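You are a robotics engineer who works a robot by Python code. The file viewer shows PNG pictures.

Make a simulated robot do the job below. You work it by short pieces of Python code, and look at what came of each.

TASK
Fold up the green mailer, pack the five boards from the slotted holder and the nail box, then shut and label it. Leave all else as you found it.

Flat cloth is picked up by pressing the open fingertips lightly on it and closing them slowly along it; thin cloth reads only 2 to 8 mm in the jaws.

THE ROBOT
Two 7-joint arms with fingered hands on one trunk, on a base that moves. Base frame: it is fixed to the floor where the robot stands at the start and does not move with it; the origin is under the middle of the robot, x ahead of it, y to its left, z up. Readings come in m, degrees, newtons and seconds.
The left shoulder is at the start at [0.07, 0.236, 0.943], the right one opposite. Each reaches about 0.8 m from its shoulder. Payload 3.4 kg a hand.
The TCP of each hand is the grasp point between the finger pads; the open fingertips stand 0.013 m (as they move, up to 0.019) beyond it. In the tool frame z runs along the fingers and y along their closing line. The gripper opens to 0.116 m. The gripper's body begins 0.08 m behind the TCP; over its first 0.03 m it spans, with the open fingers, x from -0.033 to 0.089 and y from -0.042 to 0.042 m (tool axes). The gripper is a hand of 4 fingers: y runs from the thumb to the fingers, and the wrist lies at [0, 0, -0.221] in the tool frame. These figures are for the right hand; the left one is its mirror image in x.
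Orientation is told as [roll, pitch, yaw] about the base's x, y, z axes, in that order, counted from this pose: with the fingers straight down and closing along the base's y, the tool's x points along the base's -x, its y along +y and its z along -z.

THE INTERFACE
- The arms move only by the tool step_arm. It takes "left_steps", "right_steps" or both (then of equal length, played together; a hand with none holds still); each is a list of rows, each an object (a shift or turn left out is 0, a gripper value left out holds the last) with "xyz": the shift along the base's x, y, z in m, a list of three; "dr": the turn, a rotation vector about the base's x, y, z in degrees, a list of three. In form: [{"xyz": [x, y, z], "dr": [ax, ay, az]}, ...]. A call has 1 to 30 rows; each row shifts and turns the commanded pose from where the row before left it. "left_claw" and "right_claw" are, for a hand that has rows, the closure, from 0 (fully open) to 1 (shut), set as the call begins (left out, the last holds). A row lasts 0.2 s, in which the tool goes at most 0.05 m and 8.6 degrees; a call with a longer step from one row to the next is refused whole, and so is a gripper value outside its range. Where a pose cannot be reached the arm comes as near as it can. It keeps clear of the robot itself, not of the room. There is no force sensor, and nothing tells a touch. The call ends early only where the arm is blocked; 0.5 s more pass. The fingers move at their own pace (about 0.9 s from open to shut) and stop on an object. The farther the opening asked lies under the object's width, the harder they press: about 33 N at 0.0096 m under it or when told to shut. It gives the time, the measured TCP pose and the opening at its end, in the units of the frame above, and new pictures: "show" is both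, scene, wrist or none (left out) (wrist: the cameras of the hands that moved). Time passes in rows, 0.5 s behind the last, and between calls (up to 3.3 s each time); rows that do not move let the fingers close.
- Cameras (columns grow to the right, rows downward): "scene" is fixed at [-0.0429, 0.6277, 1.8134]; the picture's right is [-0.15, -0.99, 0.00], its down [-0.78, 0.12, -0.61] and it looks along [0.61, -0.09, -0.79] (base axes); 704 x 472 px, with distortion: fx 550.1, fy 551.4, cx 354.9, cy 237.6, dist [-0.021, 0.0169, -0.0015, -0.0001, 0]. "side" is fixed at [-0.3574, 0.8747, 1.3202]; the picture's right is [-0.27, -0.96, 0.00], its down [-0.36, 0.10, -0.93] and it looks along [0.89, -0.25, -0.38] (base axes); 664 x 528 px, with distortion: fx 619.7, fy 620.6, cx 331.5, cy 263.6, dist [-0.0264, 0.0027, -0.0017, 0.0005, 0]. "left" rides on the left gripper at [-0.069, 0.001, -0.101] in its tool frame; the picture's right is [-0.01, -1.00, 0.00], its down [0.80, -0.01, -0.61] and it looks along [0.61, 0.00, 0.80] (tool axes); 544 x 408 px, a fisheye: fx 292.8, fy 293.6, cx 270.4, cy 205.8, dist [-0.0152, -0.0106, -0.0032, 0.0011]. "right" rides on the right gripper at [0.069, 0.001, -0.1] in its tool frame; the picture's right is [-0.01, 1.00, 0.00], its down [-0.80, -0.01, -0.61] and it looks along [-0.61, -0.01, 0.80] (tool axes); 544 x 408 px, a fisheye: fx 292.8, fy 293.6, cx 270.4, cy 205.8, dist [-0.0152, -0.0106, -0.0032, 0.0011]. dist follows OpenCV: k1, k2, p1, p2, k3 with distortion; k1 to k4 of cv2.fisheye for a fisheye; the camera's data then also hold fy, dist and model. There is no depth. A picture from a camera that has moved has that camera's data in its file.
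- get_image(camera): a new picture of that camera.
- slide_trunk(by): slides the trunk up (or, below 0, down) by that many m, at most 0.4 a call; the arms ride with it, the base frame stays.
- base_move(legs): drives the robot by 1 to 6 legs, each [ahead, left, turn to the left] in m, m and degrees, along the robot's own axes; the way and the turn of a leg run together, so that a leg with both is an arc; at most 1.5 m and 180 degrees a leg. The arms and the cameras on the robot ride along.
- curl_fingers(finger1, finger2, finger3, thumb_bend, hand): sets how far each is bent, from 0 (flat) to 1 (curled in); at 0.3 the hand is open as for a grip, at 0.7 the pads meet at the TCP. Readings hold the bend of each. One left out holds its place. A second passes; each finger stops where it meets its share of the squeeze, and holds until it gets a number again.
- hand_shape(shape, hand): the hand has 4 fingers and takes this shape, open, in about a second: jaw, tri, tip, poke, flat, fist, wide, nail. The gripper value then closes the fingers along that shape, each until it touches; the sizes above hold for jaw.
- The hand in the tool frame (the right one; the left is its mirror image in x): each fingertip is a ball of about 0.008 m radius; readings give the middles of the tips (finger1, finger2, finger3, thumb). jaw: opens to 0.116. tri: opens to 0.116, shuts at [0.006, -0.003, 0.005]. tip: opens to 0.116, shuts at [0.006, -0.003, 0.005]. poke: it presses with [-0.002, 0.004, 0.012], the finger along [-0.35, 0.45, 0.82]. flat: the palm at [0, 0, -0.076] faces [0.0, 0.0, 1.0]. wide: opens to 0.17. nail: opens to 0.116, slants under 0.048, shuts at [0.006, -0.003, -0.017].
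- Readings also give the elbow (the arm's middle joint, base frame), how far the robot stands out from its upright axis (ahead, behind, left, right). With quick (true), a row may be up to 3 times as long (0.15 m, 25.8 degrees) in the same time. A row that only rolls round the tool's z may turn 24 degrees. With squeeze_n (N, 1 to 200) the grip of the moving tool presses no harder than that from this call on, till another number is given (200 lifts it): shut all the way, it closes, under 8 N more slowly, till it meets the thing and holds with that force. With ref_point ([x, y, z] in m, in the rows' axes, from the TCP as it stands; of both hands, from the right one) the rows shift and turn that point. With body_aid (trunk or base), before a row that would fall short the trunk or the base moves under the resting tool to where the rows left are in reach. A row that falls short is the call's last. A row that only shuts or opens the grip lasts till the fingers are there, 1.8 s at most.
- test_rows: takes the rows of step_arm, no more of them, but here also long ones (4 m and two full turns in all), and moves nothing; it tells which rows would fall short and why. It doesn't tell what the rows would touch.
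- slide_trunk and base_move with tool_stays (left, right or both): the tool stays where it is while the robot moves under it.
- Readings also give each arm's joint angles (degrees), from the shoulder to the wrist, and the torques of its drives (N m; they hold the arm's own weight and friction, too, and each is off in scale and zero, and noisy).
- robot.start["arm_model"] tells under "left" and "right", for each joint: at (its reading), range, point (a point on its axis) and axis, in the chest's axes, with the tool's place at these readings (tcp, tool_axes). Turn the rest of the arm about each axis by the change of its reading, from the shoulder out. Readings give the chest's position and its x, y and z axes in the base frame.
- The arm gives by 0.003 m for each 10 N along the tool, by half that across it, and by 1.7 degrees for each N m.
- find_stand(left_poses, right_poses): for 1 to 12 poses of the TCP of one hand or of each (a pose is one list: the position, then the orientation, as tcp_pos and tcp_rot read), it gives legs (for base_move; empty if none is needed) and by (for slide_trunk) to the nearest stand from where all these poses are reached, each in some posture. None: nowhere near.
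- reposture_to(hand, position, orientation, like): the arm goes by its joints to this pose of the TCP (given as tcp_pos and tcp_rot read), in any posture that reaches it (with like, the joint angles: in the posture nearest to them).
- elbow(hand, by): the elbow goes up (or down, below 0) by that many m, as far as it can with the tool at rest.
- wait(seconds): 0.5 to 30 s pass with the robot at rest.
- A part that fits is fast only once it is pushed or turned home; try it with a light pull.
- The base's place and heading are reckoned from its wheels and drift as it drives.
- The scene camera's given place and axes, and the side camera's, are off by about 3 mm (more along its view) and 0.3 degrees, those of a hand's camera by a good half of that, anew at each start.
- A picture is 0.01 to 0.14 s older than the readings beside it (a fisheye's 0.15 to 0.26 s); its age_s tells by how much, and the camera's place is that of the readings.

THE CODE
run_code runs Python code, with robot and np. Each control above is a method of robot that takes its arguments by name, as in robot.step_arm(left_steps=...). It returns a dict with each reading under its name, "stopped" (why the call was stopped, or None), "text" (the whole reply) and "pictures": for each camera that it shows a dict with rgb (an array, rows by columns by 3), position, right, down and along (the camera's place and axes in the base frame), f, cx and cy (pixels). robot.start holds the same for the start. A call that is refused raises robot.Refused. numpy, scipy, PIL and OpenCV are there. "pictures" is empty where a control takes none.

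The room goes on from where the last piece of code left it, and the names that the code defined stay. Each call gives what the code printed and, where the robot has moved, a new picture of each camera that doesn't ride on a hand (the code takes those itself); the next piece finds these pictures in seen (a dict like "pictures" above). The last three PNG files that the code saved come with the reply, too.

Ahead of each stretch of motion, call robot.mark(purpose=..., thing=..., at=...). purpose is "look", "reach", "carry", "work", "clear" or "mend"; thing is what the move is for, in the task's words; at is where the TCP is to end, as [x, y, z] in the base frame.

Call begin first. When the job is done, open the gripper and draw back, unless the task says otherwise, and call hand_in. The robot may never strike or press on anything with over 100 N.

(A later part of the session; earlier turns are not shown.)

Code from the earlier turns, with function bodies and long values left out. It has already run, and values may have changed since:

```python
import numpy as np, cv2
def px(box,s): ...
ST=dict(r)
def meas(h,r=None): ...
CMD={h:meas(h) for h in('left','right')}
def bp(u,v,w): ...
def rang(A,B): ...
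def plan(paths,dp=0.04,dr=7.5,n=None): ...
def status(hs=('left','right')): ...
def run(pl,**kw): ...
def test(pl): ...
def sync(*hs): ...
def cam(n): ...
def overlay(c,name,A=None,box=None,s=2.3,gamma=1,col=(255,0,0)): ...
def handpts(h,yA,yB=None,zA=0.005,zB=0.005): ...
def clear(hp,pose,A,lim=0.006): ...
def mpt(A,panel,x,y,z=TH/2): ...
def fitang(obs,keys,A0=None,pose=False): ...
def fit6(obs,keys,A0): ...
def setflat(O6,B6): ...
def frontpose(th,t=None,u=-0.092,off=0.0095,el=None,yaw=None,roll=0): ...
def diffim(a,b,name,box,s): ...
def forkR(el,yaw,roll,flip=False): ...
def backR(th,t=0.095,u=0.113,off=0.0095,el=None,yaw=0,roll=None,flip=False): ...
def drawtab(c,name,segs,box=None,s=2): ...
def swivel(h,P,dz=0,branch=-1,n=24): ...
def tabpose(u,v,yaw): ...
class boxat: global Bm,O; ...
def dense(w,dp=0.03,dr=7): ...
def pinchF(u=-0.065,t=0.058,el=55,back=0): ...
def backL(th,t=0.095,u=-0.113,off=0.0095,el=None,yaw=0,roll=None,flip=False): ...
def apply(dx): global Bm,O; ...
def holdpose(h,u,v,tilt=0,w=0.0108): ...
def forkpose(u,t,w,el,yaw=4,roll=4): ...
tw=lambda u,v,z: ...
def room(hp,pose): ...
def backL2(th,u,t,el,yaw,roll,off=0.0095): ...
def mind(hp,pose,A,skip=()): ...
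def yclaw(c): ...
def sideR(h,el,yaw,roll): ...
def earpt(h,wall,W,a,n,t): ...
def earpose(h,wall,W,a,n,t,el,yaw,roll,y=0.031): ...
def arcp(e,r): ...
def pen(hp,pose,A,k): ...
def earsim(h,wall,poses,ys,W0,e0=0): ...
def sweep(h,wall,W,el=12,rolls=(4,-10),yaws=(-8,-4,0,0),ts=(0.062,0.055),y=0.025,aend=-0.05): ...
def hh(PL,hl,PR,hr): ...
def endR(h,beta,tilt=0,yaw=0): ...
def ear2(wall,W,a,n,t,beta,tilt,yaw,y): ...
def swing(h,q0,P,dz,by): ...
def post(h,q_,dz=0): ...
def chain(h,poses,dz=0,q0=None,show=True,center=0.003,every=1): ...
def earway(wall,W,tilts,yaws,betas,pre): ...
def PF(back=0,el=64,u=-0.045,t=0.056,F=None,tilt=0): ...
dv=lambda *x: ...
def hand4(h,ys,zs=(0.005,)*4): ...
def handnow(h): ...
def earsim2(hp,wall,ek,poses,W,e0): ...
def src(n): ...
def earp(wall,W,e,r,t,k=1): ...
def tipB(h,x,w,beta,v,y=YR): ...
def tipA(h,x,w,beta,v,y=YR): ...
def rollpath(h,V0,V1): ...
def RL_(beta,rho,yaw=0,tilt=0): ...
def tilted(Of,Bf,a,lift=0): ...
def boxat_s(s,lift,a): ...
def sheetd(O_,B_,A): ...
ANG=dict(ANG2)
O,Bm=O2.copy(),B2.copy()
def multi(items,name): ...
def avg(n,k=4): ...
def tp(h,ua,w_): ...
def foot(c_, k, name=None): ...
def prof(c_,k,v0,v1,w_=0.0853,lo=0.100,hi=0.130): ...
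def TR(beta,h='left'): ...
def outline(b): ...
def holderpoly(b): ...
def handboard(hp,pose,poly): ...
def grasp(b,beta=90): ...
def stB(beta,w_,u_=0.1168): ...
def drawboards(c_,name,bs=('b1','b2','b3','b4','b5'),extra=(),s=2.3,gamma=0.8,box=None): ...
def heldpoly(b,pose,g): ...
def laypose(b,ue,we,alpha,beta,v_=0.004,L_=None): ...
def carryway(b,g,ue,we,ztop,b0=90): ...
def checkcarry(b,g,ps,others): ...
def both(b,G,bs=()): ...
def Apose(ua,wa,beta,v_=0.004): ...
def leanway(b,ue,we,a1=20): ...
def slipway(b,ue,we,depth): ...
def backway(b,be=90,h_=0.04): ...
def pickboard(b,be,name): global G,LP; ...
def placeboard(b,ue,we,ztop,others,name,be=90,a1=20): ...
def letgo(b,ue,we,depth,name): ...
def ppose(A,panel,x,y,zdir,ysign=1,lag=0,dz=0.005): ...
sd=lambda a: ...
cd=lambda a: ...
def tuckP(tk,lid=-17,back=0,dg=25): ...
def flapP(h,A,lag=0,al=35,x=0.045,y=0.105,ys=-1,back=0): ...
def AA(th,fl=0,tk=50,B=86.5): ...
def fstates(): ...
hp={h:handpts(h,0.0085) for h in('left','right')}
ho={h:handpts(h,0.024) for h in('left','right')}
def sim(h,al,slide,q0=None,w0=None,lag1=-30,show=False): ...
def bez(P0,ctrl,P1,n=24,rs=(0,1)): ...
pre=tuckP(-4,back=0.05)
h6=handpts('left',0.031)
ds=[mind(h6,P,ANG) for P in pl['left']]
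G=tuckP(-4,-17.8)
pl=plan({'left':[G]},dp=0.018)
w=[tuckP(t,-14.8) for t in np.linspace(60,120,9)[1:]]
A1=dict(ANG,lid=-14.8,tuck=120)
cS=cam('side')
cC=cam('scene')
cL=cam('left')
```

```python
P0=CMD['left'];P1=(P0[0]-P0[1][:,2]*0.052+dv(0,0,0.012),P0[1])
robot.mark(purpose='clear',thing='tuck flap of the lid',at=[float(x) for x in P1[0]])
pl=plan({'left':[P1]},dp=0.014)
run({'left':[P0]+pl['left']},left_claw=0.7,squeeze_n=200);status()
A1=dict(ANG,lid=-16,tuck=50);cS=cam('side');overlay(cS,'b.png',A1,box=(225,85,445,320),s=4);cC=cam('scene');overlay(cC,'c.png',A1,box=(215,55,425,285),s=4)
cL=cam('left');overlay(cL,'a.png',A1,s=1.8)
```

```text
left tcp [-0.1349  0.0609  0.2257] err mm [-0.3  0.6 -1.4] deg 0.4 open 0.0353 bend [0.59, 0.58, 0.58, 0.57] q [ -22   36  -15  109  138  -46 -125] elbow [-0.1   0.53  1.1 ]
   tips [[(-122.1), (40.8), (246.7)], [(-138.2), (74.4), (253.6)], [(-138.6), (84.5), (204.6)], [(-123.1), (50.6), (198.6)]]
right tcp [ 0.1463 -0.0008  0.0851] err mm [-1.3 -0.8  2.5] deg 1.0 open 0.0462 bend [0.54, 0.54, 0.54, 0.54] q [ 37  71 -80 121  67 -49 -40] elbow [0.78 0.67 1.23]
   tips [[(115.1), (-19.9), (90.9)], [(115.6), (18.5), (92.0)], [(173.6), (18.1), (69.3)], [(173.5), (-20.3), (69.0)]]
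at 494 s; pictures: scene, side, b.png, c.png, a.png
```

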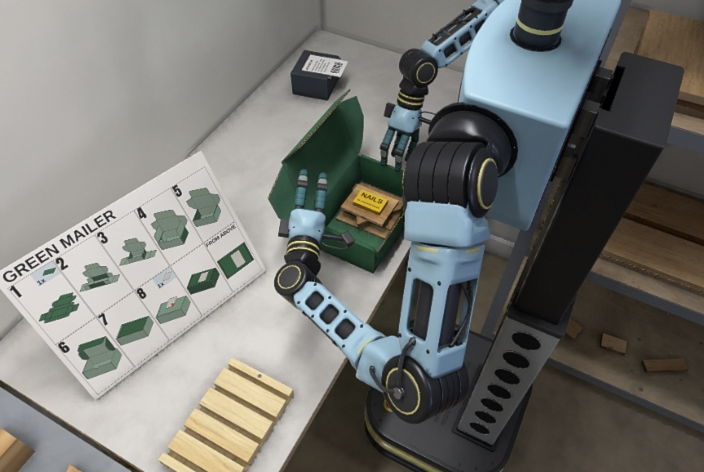

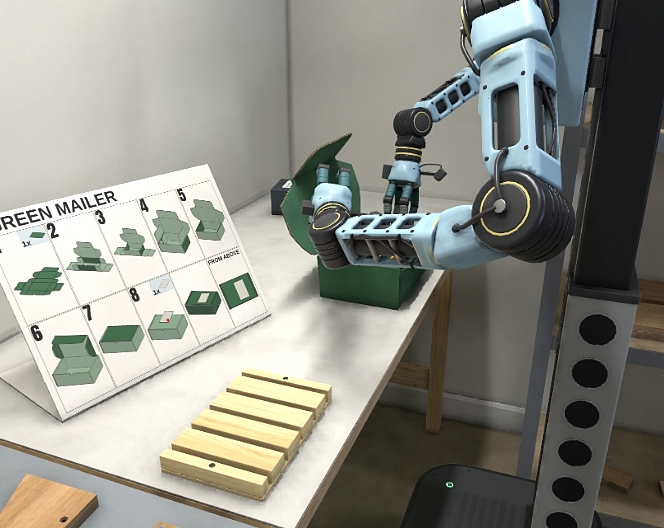

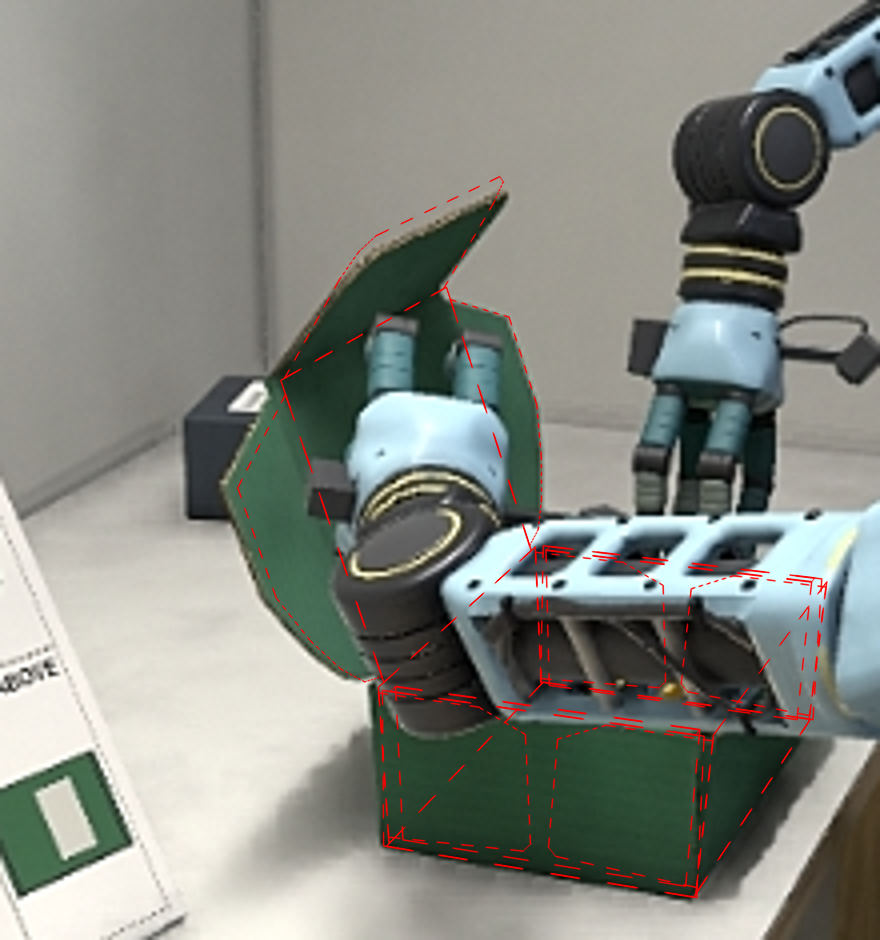

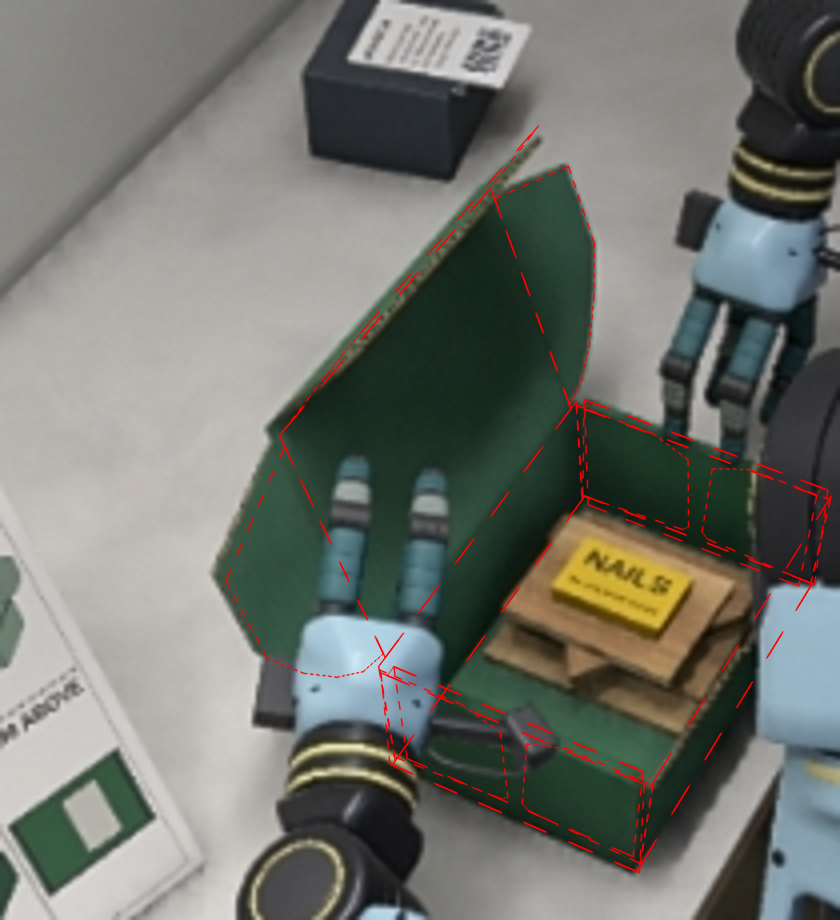

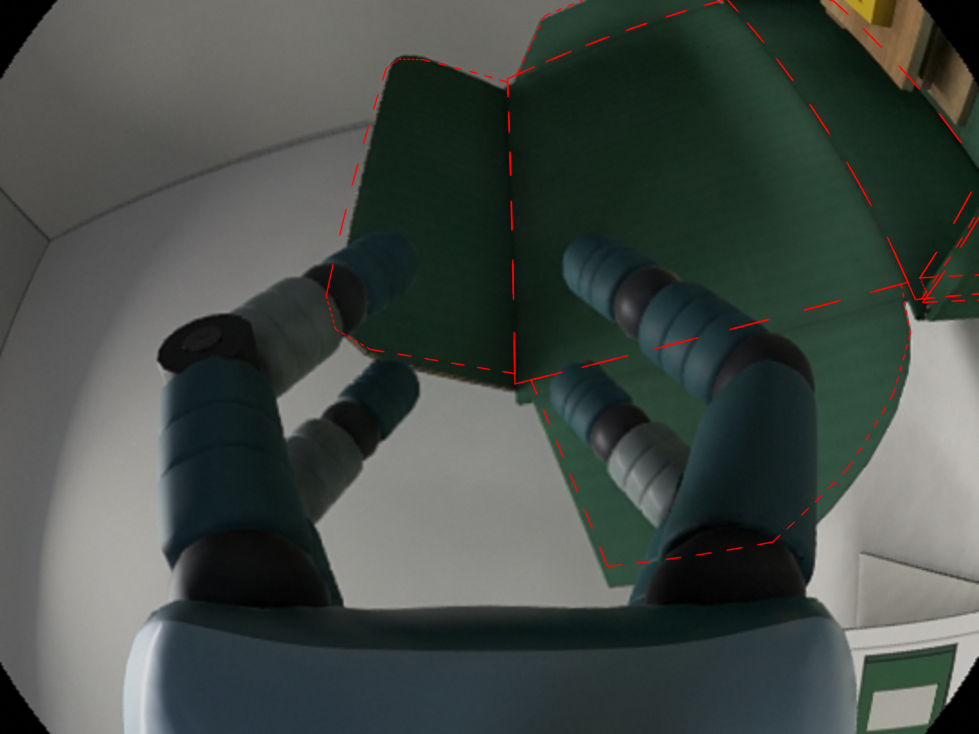

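```python
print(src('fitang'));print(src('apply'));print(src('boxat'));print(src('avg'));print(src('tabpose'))
cS=avg('side',4);cC=avg('scene',4);cL=avg('left',3);cR=avg('right',3)
overlay(cR,'a.png',dict(ANG,lid=-17,tuck=55),s=2.0)
```

```text
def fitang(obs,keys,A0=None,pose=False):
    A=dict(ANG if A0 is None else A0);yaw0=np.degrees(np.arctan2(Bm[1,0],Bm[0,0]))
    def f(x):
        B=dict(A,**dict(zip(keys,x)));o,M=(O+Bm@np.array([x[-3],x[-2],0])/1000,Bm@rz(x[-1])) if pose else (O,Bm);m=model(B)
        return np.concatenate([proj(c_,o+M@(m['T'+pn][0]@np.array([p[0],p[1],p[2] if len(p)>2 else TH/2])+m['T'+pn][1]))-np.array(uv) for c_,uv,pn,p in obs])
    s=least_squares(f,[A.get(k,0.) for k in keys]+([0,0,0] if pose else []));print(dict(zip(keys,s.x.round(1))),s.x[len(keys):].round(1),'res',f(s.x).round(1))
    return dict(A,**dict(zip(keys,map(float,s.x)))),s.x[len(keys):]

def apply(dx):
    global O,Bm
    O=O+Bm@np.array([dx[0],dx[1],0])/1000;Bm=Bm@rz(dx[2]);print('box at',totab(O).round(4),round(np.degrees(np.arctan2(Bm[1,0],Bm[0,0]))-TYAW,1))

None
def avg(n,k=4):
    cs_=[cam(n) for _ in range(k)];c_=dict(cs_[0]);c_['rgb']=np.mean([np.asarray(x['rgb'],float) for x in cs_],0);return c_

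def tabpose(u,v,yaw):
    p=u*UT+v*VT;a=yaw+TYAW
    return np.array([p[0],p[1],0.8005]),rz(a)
at 494 s; pictures: a.png
```

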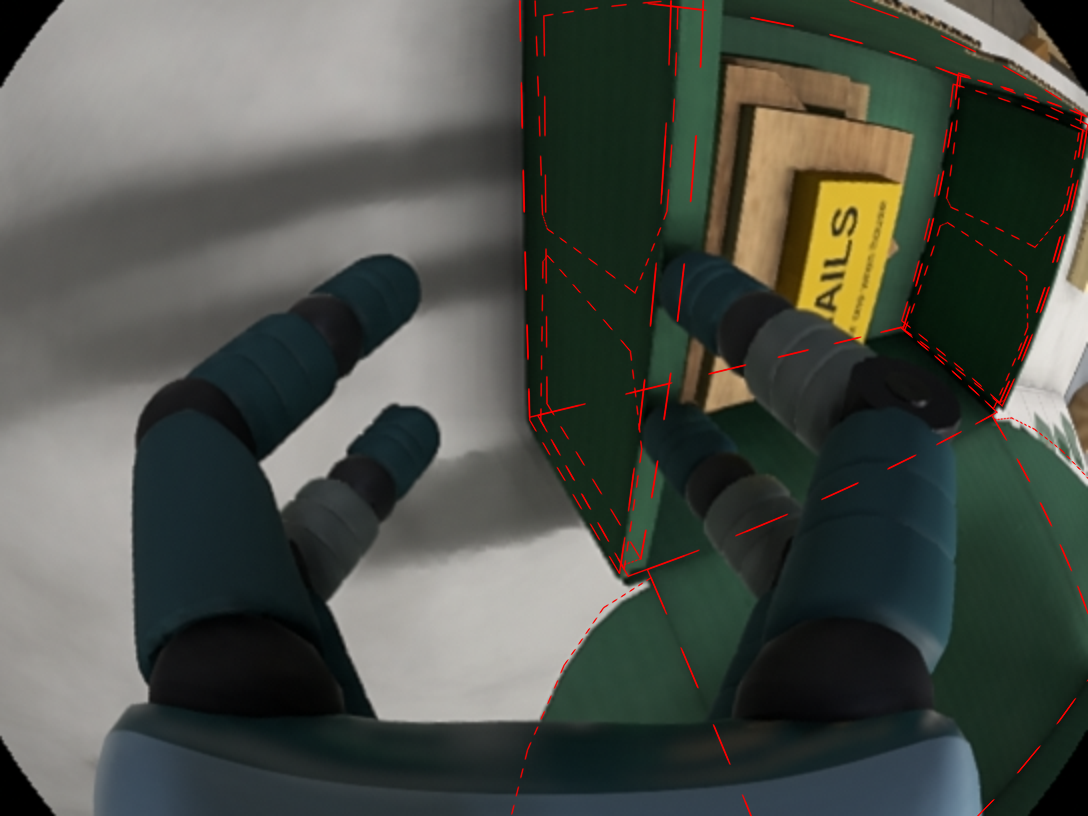

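```python
pC=px((215,55,425,285),4);pS=px((225,85,445,320),4);pLw=px((0,0,544,408),1.8);pRw=px((0,0,544,408),2.0)
obs=[(cC,pC(214,573),'dL',(-.182,.282)),(cC,pC(568,164),'dR',(.182,.282)),(cC,pC(266,430),'lid',(-.1095,.315,0)),(cC,pC(542,140),'tuck',(.097,.389)),
 (cS,pS(221,484),'dL',(-.182,.282)),(cS,pS(508,317),'dR',(.182,.282)),(cS,pS(507,195),'tuck',(.097,.389)),(cS,pS(692,897),'base',(-.1214,-.08,0)),(cS,pS(383,847),'base',(-.1214,.08,0)),
 (cL,pLw(610,586),'dL',(-.182,.282)),(cL,pLw(543,17),'dR',(.182,.282)),(cL,pLw(519,402),'lid',(-.1095,.315)),(cL,pLw(398,59),'tuck',(.097,.389)),
 (cR,pRw(628,582),'B',(.1165,.161)),(cR,pRw(531,424),'base',(.1214,.08,0))]
A2,dx=fitang(obs,['lid','tuck','dL','dR'],dict(ANG,B=86,lid=-17,tuck=55,dL=0,dR=0),pose=True)
```

```text
{'lid': np.float64(-16.1), 'tuck': np.float64(58.2), 'dL': np.float64(-1.3), 'dR': np.float64(6.6)} [-2.8  3.6  0.5] res [-0.5  2.5 -0.6  0.8 -0.4  1.9 -1.1 -0.3  0.4  1.7 -0.2 -0.7 -0.7 -1.2 -0.7  1.3 -2.1  1.1  0.2 -3.9 -1.   0.3 -0.5 -2.2  2.1 -0.6  3.9 -0.   1.2
  0.8]
at 494 s; pictures: none, as the robot has not moved
```

```python
apply([-2,2,0]);ANG.update(B=86,lid=-16.5,tuck=57,dL=0,dR=0)
AL=38
def AA(th,fl=0,tk=57,B=86): return dict(ANG,B=B,lid=180-B-th,dL=fl,dR=fl,tuck=tk)
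for al in(35,38,42):
  for lag in(-25,-30):
    A=AA(45,99);P=flapP('left',A,lag,al,ys=1);print(al,lag,clear(hp['left'],P,A,0.012),'|',clear(ho['left'],P,A,0.012))
preL=flapP('left',ANG,15,AL,ys=1,back=0.058);preR=flapP('right',ANG,15,AL,ys=1,back=0.058)
wL=bez(CMD['left'],[bp(-0.18,0.04,0.25),bp(-0.225,0.10,0.275)],preL)
wR=bez(meas('right'),[bp(0.16,0,0.16),bp(0.245,0.07,0.25)],preR,rs=(0.06,1))
sync('right');pl=plan({'left':wL,'right':wR},dp=0.035,dr=8);print(len(pl['left']))
for h in pl:
    hh_=handpts(h,0.031);ds=[mind(hh_,P,ANG) for P in pl[h]];print(h,[(round(d[0]*1000),d[1]) for d in ds],[room(hh_,P).split()[-1] for P in pl[h]]);chain(h,pl[h],every=3)
test(pl)
```

```text
box at [0.333  0.837  0.8005] -0.0
35 -25 tuck/f2prox 8, dL/f3tip -2, sL/thdist 12 | tuck/f2prox 7, dL/f1dist 12, oL/thtip 11, sL/thtip 11
35 -30 tuck/f2prox 10, dL/f3tip -2, oL/thdist 12, sL/thdist 12 | tuck/f2prox 9, dL/f1dist 10, oL/thtip 10, sL/thtip 10
38 -25 tuck/f2prox 11, dL/thtip -2, oL/thdist 12, sL/thdist 12 | tuck/f2prox 11, dL/f1dist 12, oL/thtip 11, sL/thtip 11
38 -30 dL/thtip -2, oL/thdist 12, sL/thdist 11, iL/thdist 12 | tuck/f2prox 12, dL/f1dist 10, oL/thtip 11, sL/thtip 11
42 -25 dL/f1tip -2, oL/thdist 11, sL/thdist 11, iL/thdist 12 | dL/f1dist 12, oL/thtip 12, sL/thtip 12
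42 -30 dL/f1tip -2, oL/thdist 11, sL/thdist 11, iL/thdist 12 | dL/f1dist 10, oL/thtip 11, sL/thtip 11
13
left [(35, 'dL/f3dist'), (35, 'dL/f3dist'), (34, 'dL/f3dist'), (35, 'dL/f3dist'), (38, 'dL/f3dist'), (40, 'dL/f3tip'), (42, 'dL/thtip'), (39, 'dL/thtip'), (37, 'dL/thtip'), (36, 'dL/thtip'), (35, 'dL/thtip'), (32, 'dL/thtip'), (29, 'dL/thtip')] ['131', '130', '129', '128', '126', '124', '120', '115', '109', '102', '95', '87', '79']
   [-0.164  0.057  0.242] [ -16   48  -12  110  131  -54 -125] 0.0 elbow [-0.14  0.56  1.14] wrist [-0.05  0.84  1.06] 
   [-0.189  0.072  0.253] [  -3   55  -15  109  123  -62 -125] 0.0 elbow [-0.17  0.61  1.16] wrist [-0.07  0.89  1.12] 
   [-0.202  0.094  0.255] [  14   56  -23  106  110  -72 -128] 0.0 elbow [-0.17  0.65  1.17] wrist [-0.06  0.94  1.18] 
   [-0.198  0.117  0.241] [  27   52  -32  105   95  -79 -132] 0.0 elbow [-0.15  0.69  1.17] wrist [-0.01  0.96  1.21] 
   [-0.192  0.123  0.233] [  31   50  -36  106   88  -80 -133] 0.0 elbow [-0.14  0.7   1.17] wrist [0.01 0.96 1.21] 
right [(22, 'oR/f1tip'), (40, 'oR/f1tip'), (56, 'dR/f3tip'), (50, 'dR/f3tip'), (45, 'dR/f3tip'), (41, 'dR/f3tip'), (37, 'dR/f3tip'), (32, 'dR/f3tip'), (29, 'dR/f3tip'), (29, 'dR/f3tip'), (31, 'dR/f3tip'), (34, 'dR/thtip'), (29, 'dR/thtip')] ['365', '371', '377', '384', '390', '396', '401', '404', '406', '405', '400', '388', '373']
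   [0.168 0.011 0.143] [ 42  80 -77 127  80 -49 -64] 0.0 elbow [0.79 0.65 1.27] wrist [0.59 0.84 1.15] shelf 44
   [0.192 0.038 0.189] [ 46  85 -72 124  96 -52 -94] 0.0 elbow [0.8  0.64 1.29] wrist [0.63 0.87 1.19] shelf 41
   [0.208 0.073 0.223] [  50   83  -68  116  108  -59 -121] 0.0 elbow [0.8  0.64 1.29] wrist [0.66 0.9  1.21] shelf 41
   [0.202 0.111 0.235] [  52   75  -66  105  112  -66 -143] 0.0 elbow [0.78 0.68 1.27] wrist [0.66 0.95 1.22] shelf 45
   [0.192 0.123 0.233] [  52   71  -65  101  112  -67 -149] 0.0 elbow [0.78 0.69 1.26] wrist [0.66 0.96 1.21] shelf 55
every row is in reach
left fingertips at the last pose, as now bent (base frame): [[0.676, 0.655, 1.022], [0.704, 0.643, 1.044], [0.727, 0.687, 1.037], [0.699, 0.699, 1.015]]
right fingertips at the last pose, as now bent (base frame): [[0.988, 0.405, 1.019], [0.969, 0.43, 1.041], [1.014, 0.472, 1.033], [1.033, 0.447, 1.011]]
at 494 s; pictures: scene, side
```

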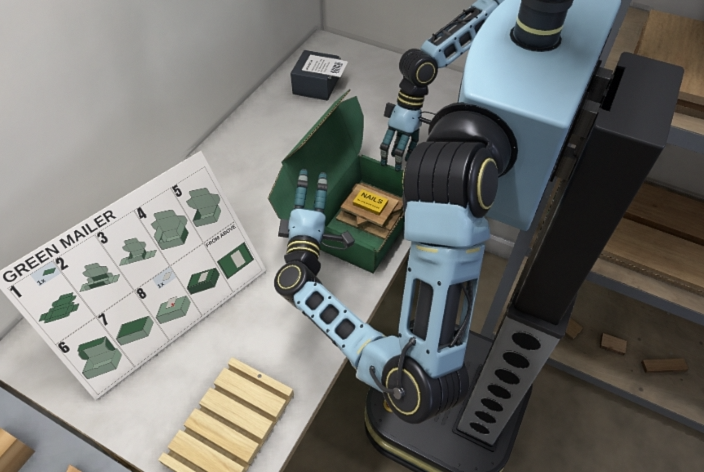

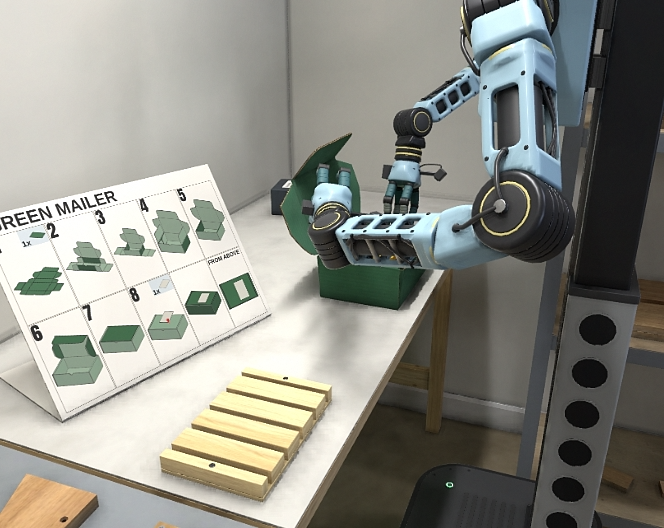

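```python
preL=flapP('left',ANG,15,AL,ys=1,back=0.048);preR=flapP('right',ANG,15,AL,ys=1,back=0.048)
wL=bez(CMD['left'],[bp(-0.175,0.045,0.245),bp(-0.21,0.10,0.262)],preL)
wR=bez(CMD['right'],[bp(0.16,0,0.16),bp(0.235,0.07,0.245)],preR,rs=(0.06,1))
pl=plan({'left':wL,'right':wR},dp=0.035,dr=8)
md=min(mind(handpts(h,0.031),P,ANG)[0] for h in pl for P in pl[h][1:]);print(len(pl['left']),md)
if md>0.016:
    robot.mark(purpose='reach',thing='dust flaps of the lid of the green mailer',at=[float(x) for x in flapP('left',ANG,15,AL,ys=1)[0]])
    run(pl,left_claw=0.6,right_claw=0.6,squeeze_n=200);status()
    cL=avg('left',2);cR=avg('right',2);overlay(cL,'a.png',None,s=2.3);overlay(cR,'b.png',None,s=2.3);cC=avg('scene',3);overlay(cC,'c.png',None,box=(215,55,425,285),s=4)
```

```text
13 0.020055984185909103
left tcp [-0.1838  0.124   0.2235] err mm [ 2.3  1.7 -1.1] deg 0.4 open 0.0467 bend [0.54, 0.54, 0.54, 0.53] q [  30   49  -36  106   87  -79 -133] elbow [-0.14  0.71  1.17]
   tips [[(-190.7), (89.0), (213.6)], [(-160.2), (97.9), (235.0)], [(-171.7), (158.1), (226.7)], [(-201.0), (149.7), (204.5)]]
right tcp [0.1856 0.1227 0.2214] err mm [-0.4  0.4 -3.2] deg 0.7 open 0.0458 bend [0.54, 0.54, 0.54, 0.54] q [  50   71  -64  103  110  -66 -148] elbow [0.78 0.69 1.26]
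   tips [[(192.4), (88.1), (210.1)], [(162.6), (96.2), (233.0)], [(172.7), (157.0), (223.9)], [(202.9), (148.9), (201.7)]]
at 498 s; pictures: scene, side, a.png, b.png, c.png
```

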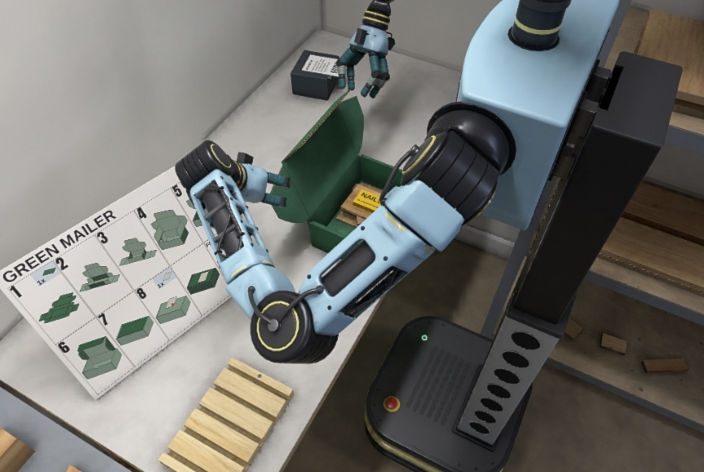

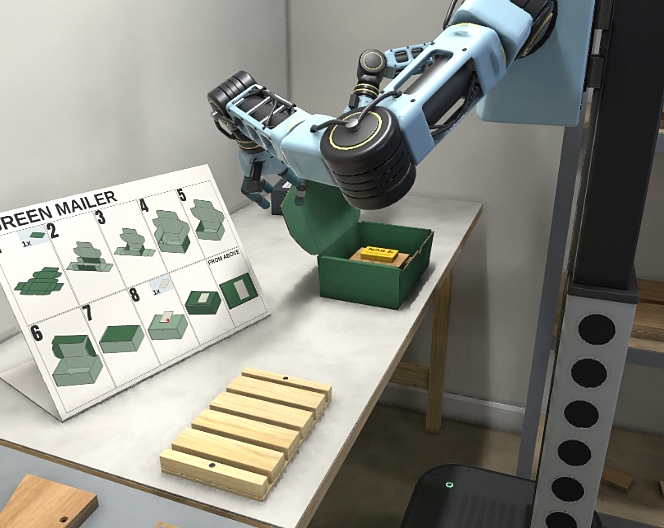

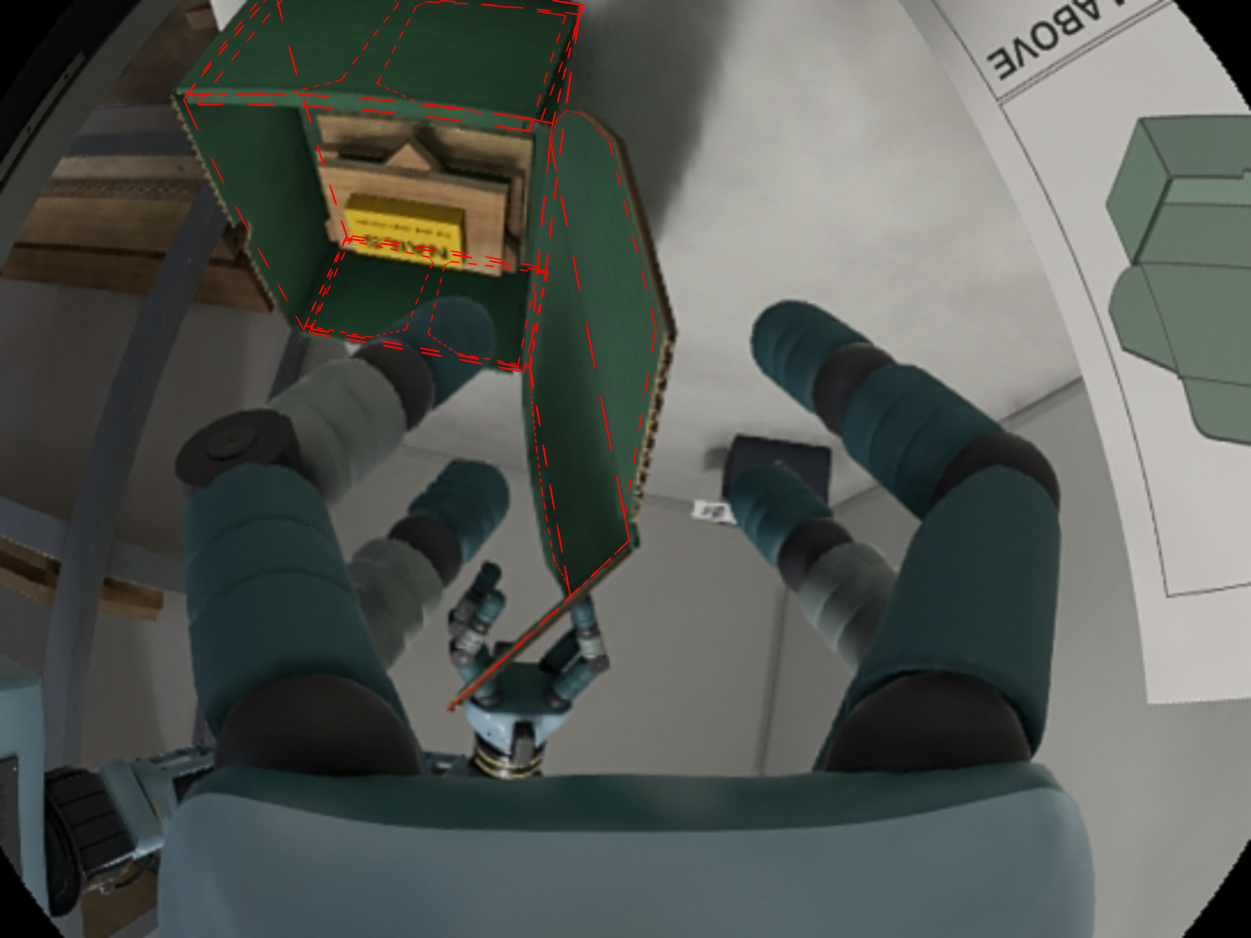

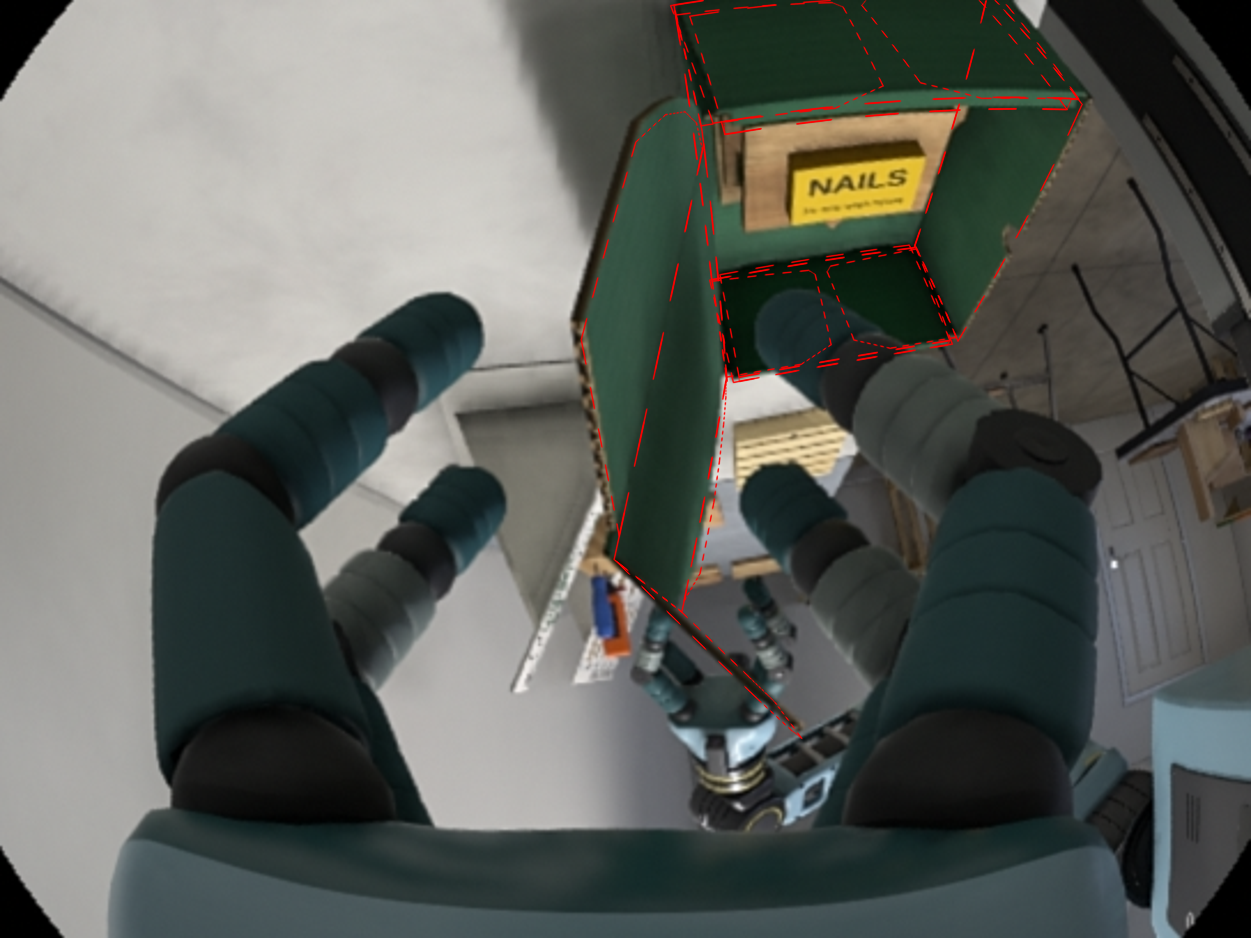

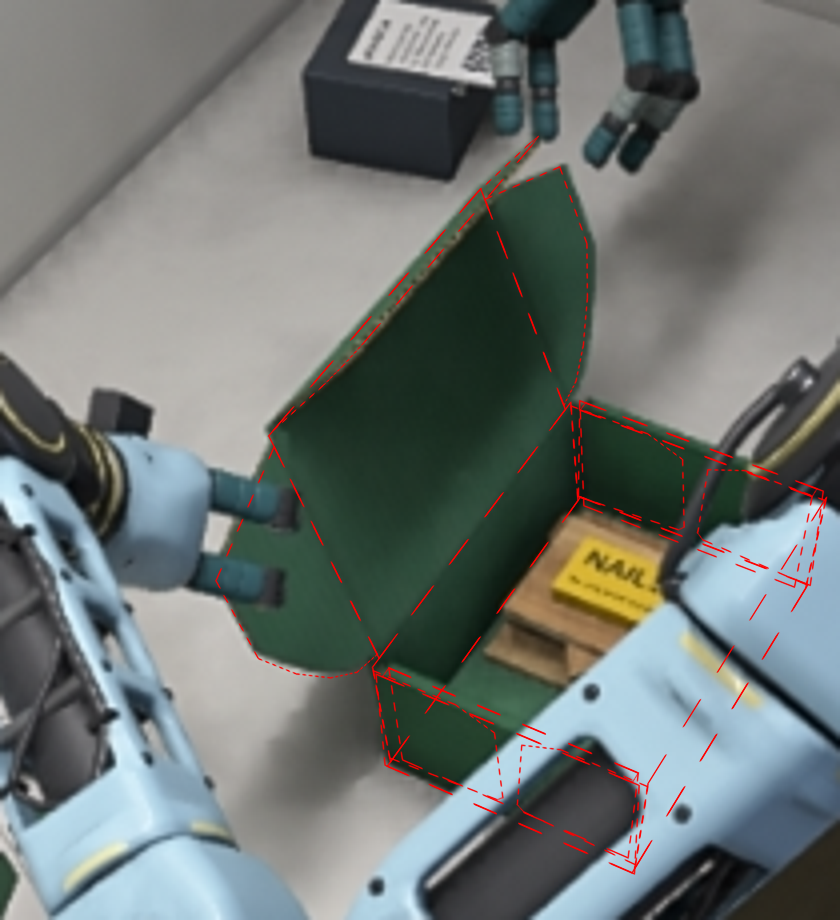

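```python
ANG.update(lid=-17.2,F=84.5)
TH0=180-86+17.2
def fst(n1=12,n2=10):
    S=[]
    for t in np.linspace(0,1,n1+1):S.append((TH0-(TH0-96)*t,99*t,15-40*t))
    for t in np.linspace(0,1,n2+1)[1:]:S.append((96-51*t,99,-25-5*t))
    return S
SL=0.10
def slide(th): return SL*min(1,(TH0-th)/(TH0-50))
def fpath(h,S,off=(0,0,0)):
    o=[]
    for th,fl,lag in S:
        P=flapP(h,AA(th,fl),lag,AL,ys=1);o.append((P[0]+dv(0,slide(th),0.0015*min(1,(TH0-th)/8))+dv(*off),P[1]))
    return o
S=fst();FP={h:fpath(h,S) for h in('left','right')}
for h in FP:
    print(h,[round(rang(a[1],b[1]),1) for a,b in zip(FP[h],FP[h][1:])]);chain(h,FP[h],every=3)
test(FP)
```

```text
left [np.float64(6.3), np.float64(6.4), np.float64(6.4), np.float64(6.4), np.float64(6.4), np.float64(6.5), np.float64(6.6), np.float64(6.6), np.float64(6.7), np.float64(6.7), np.float64(6.8), np.float64(6.9), np.float64(5.2), np.float64(5.2), np.float64(5.2), np.float64(5.2), np.float64(5.2), np.float64(5.2), np.float64(5.2), np.float64(5.2), np.float64(5.2), np.float64(5.2)]
   [-0.155  0.11   0.192] [  27   47  -41  111   75  -73 -114] 0.0 elbow [-0.13  0.7   1.15] wrist [0.06 0.94 1.18] 
   [-0.146  0.092  0.198] [ 23  49 -41 122  63 -71 -85] 0.0 elbow [-0.14  0.68  1.15] wrist [0.08 0.89 1.19] 
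   [-0.13   0.079  0.2  ] [ 17  47 -42 131  46 -71 -58] 0.0 elbow [-0.13  0.67  1.14] wrist [0.11 0.85 1.19] 
   [-0.111  0.073  0.199] [  9  41 -44 135  22 -73 -35] 0.0 elbow [-0.11  0.64  1.11] wrist [0.14 0.8  1.18] 
   [-0.104  0.07   0.19 ] [ -1  41 -48 136  -3 -61 -25] 0.0 elbow [-0.11  0.6   1.1 ] wrist [0.15 0.76 1.14] 
   [-0.104  0.07   0.172] [-12  41 -48 129 -32 -42 -15] 0.0 elbow [-0.11  0.56  1.1 ] wrist [0.15 0.73 1.07] 
   [-0.104  0.075  0.147] [-24  30 -38 115 -81 -21  15] 0.0 elbow [-0.06  0.51  1.09] wrist [0.14 0.71 1.  ] 
   [-0.105  0.074  0.128] [ -17   32  -47  102 -115  -32   48] 0.0 elbow [-0.07  0.54  1.08] wrist [0.14 0.71 0.94] 
right [np.float64(6.3), np.float64(6.4), np.float64(6.4), np.float64(6.4), np.float64(6.4), np.float64(6.5), np.float64(6.6), np.float64(6.6), np.float64(6.7), np.float64(6.7), np.float64(6.8), np.float64(6.9), np.float64(5.2), np.float64(5.2), np.float64(5.2), np.float64(5.2), np.float64(5.2), np.float64(5.2), np.float64(5.2), np.float64(5.2), np.float64(5.2), np.float64(5.2)]
   [0.155 0.11  0.192] [  48   70  -68  109   99  -57 -127] 0.0 elbow [0.77 0.69 1.25] wrist [0.61 0.94 1.18] shelf 56
   [0.146 0.092 0.198] [ 47  75 -70 122  85 -50 -95] 0.0 elbow [0.78 0.67 1.26] wrist [0.59 0.89 1.19] shelf 52
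   [0.13  0.079 0.2  ] [ 44  77 -71 132  63 -46 -58] 0.0 elbow [0.79 0.66 1.27] wrist [0.56 0.85 1.19] shelf 49
   [0.111 0.073 0.199] [ 37  74 -71 139  34 -48 -19] 0.0 elbow [0.78 0.66 1.25] wrist [0.52 0.8  1.18] shelf 49
   [0.104 0.07  0.19 ] [ 26  73 -73 141  -2 -47   3] 0.0 elbow [0.78 0.65 1.23] wrist [0.51 0.76 1.14] shelf 45
   [0.104 0.07  0.172] [ 13  70 -74 133 -42 -43  22] 0.0 elbow [0.78 0.63 1.21] wrist [0.52 0.73 1.07] shelf 41
   [0.104 0.075 0.147] [  6  62 -74 118 -78 -46  43] 0.0 elbow [0.76 0.62 1.17] wrist [0.52 0.71 1.  ] shelf 38
   [0.105 0.074 0.128] [  6  55 -76 105 -97 -53  54] 0.0 elbow [0.74 0.62 1.14] wrist [0.53 0.71 0.94] shelf 38
every row is in reach
left fingertips at the last pose, as now bent (base frame): [[0.759, 0.553, 0.915], [0.758, 0.56, 0.952], [0.728, 0.613, 0.942], [0.729, 0.607, 0.905]]
right fingertips at the last pose, as now bent (base frame): [[0.873, 0.464, 0.912], [0.879, 0.465, 0.949], [0.938, 0.45, 0.94], [0.932, 0.449, 0.902]]
at 498 s; pictures: scene, side
```

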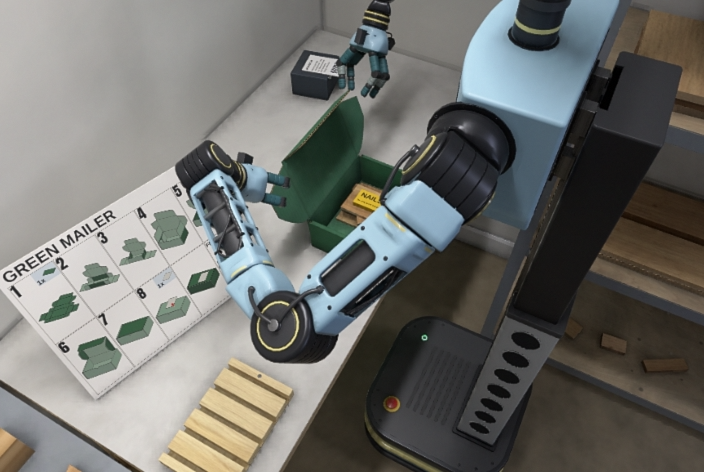

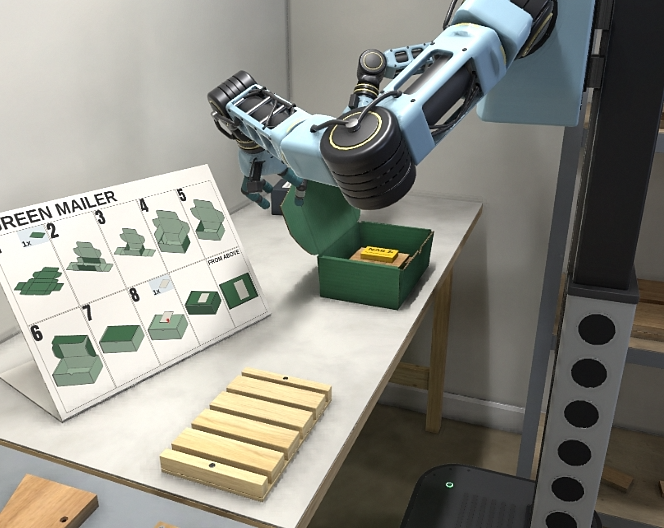

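```python
pl=plan({h:[FP[h][0]] for h in FP},dp=0.016)
run(pl);run({h:[FP[h][0]] for h in FP},left_claw=1.0,right_claw=1.0,squeeze_n=200);status()
cL=avg('left',2);cR=avg('right',2);overlay(cL,'a.png',None,s=2.0);overlay(cR,'b.png',None,s=2.0)
```

```text
left tcp [-0.1564  0.1238  0.1837] err mm [ 1.1  1.4 -1.9] deg 0.4 open 0.0061 bend [0.72, 0.73, 0.69, 0.68] q [  29   44  -41  102   82  -76 -133] elbow [-0.12  0.71  1.15]
   tips [[(-169.3), (116.2), (170.6)], [(-138.9), (125.5), (192.3)], [(-142.3), (139.1), (191.4)], [(-170.9), (128.4), (169.5)]]
right tcp [0.1579 0.1214 0.1818] err mm [ 0.4 -1.  -3.8] deg 0.8 open 0.0001 bend [0.7, 0.71, 0.71, 0.7] q [  47   65  -66  101  105  -62 -146] elbow [0.76 0.71 1.23]
   tips [[(169.5), (109.9), (169.0)], [(140.3), (119.7), (191.0)], [(141.0), (130.3), (189.3)], [(171.6), (121.1), (167.7)]]
at 503 s; pictures: scene, side, a.png, b.png
```

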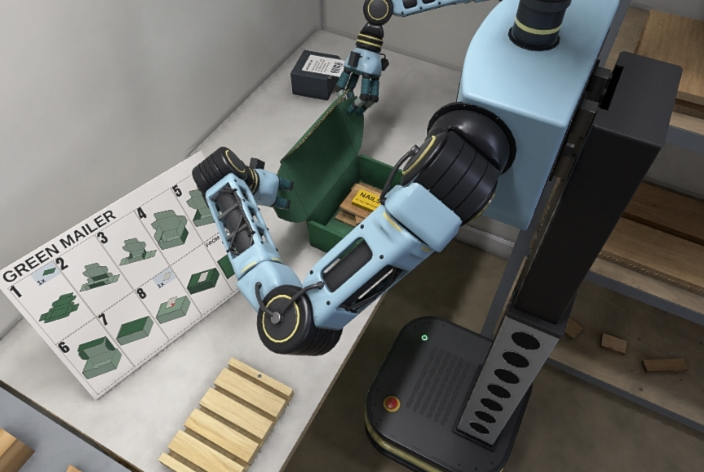

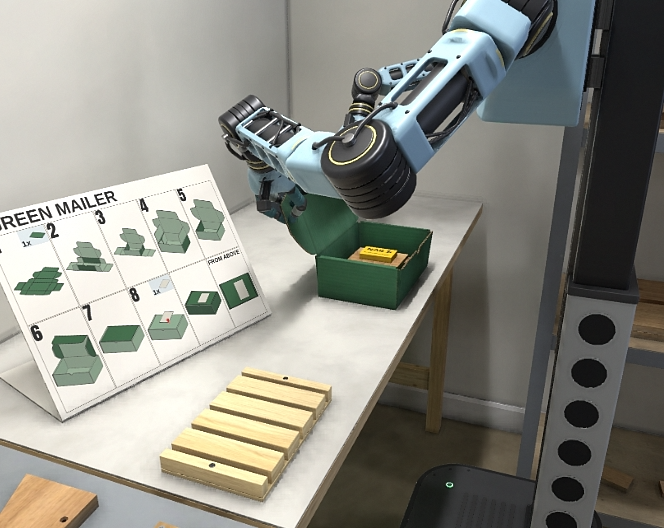

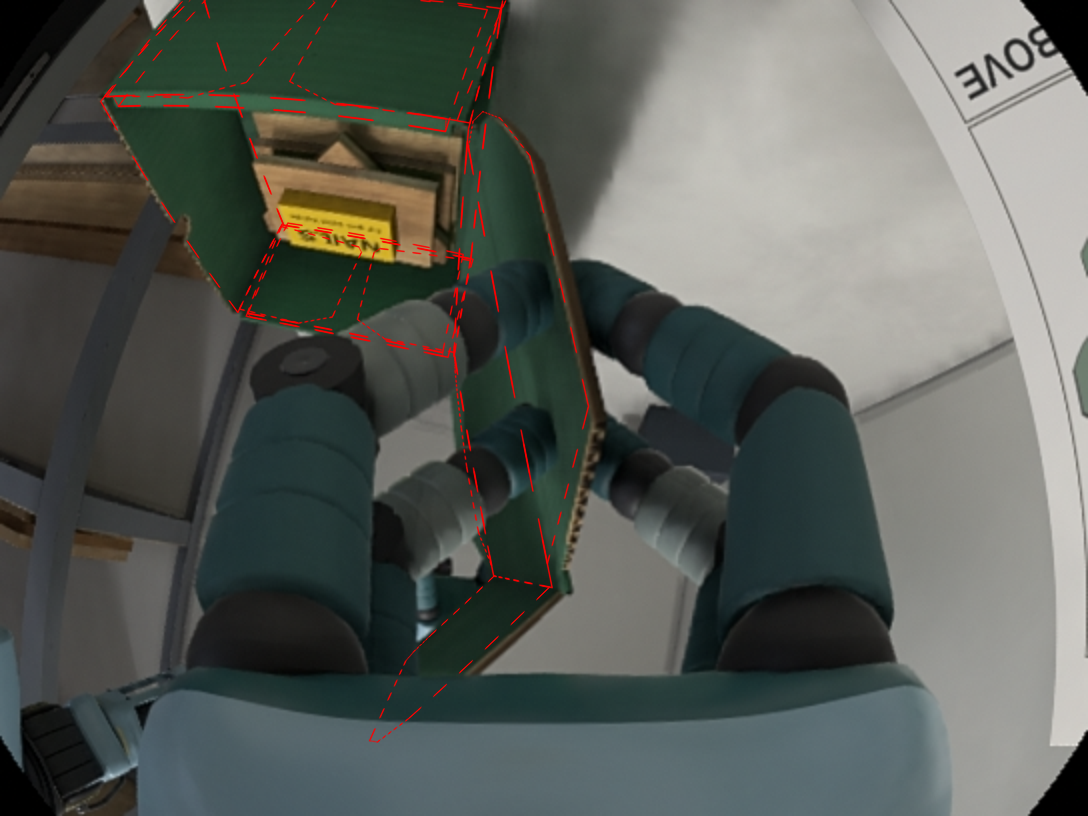

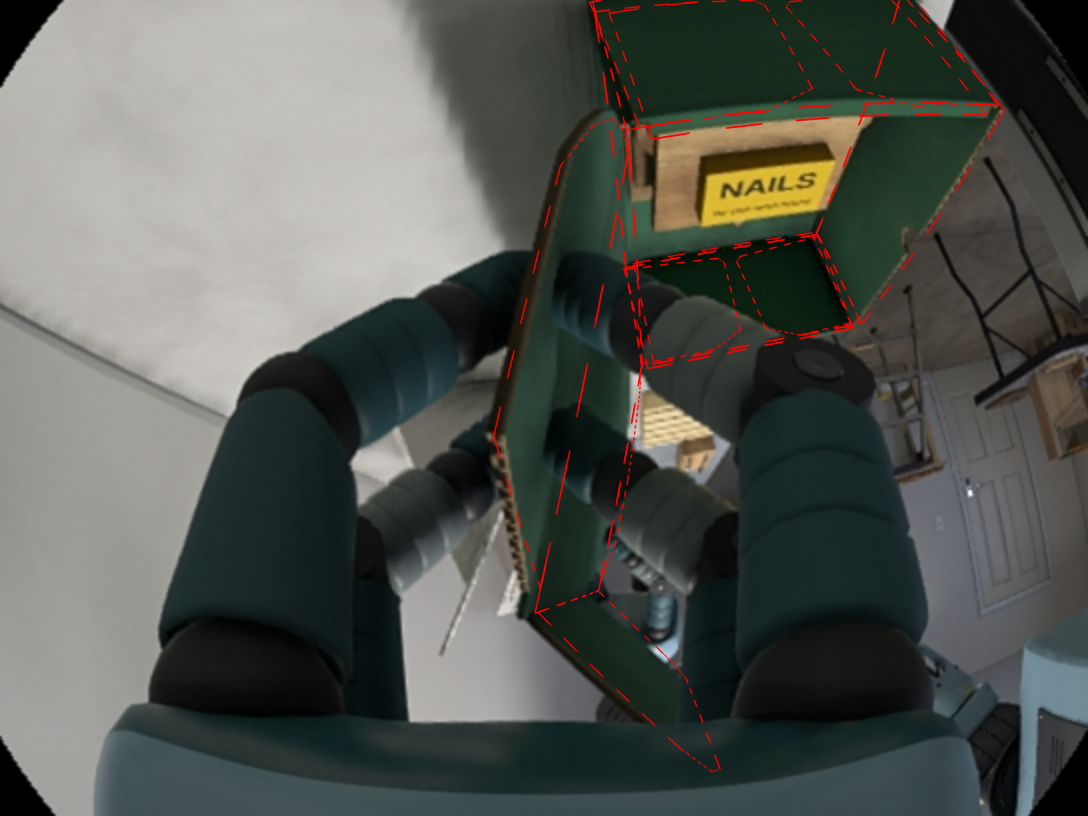

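```python
GXY={'left':(0.045,0.104),'right':(0.045,0.1025)}
def fpath(h,S,off=(0,0,0)):
    o=[]
    for th,fl,lag in S:
        P=flapP(h,AA(th,fl),lag,AL,x=GXY[h][0],y=GXY[h][1],ys=1);o.append((P[0]+dv(0,slide(th),0.0015)+dv(*off),P[1]))
    return o
FP={h:fpath(h,S) for h in('left','right')}
robot.mark(purpose='work',thing='fold the dust flaps of the lid inward',at=[float(x) for x in FP['left'][12][0]])
run({h:FP[h][1:13] for h in FP});status()
O0=O.copy();O=O0+dv(0,slide(96),0);A1=AA(96,99)
cL=avg('left',2);cR=avg('right',2);overlay(cL,'a.png',A1,s=2.0);overlay(cR,'b.png',A1,s=2.0);cS=avg('side',3);overlay(cS,'c.png',A1,box=(225,85,445,320),s=4);O=O0.copy()
```

```text
left tcp [-0.105   0.0741  0.1967] err mm [-0.9  1.  -0.4] deg 0.3 open 0.0072 bend [0.72, 0.72, 0.72, 0.67] q [  6  38 -46 136  13 -74 -28] elbow [-0.1   0.64  1.1 ]
   tips [[(-96.6), (60.3), (185.4)], [(-102.3), (91.9), (205.6)], [(-114.4), (90.9), (204.5)], [(-109.1), (59.9), (184.2)]]
right tcp [0.1046 0.0735 0.1916] err mm [ 0.5  0.6 -4.1] deg 1.3 open 0.0001 bend [0.69, 0.69, 0.73, 0.73] q [ 34  72 -71 140  24 -53  -8] elbow [0.78 0.66 1.23]
   tips [[(91.9), (60.0), (180.5)], [(96.6), (91.3), (199.8)], [(107.8), (90.4), (199.1)], [(103.3), (58.8), (178.8)]]
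at 506 s; pictures: scene, side, a.png, b.png, c.png
```

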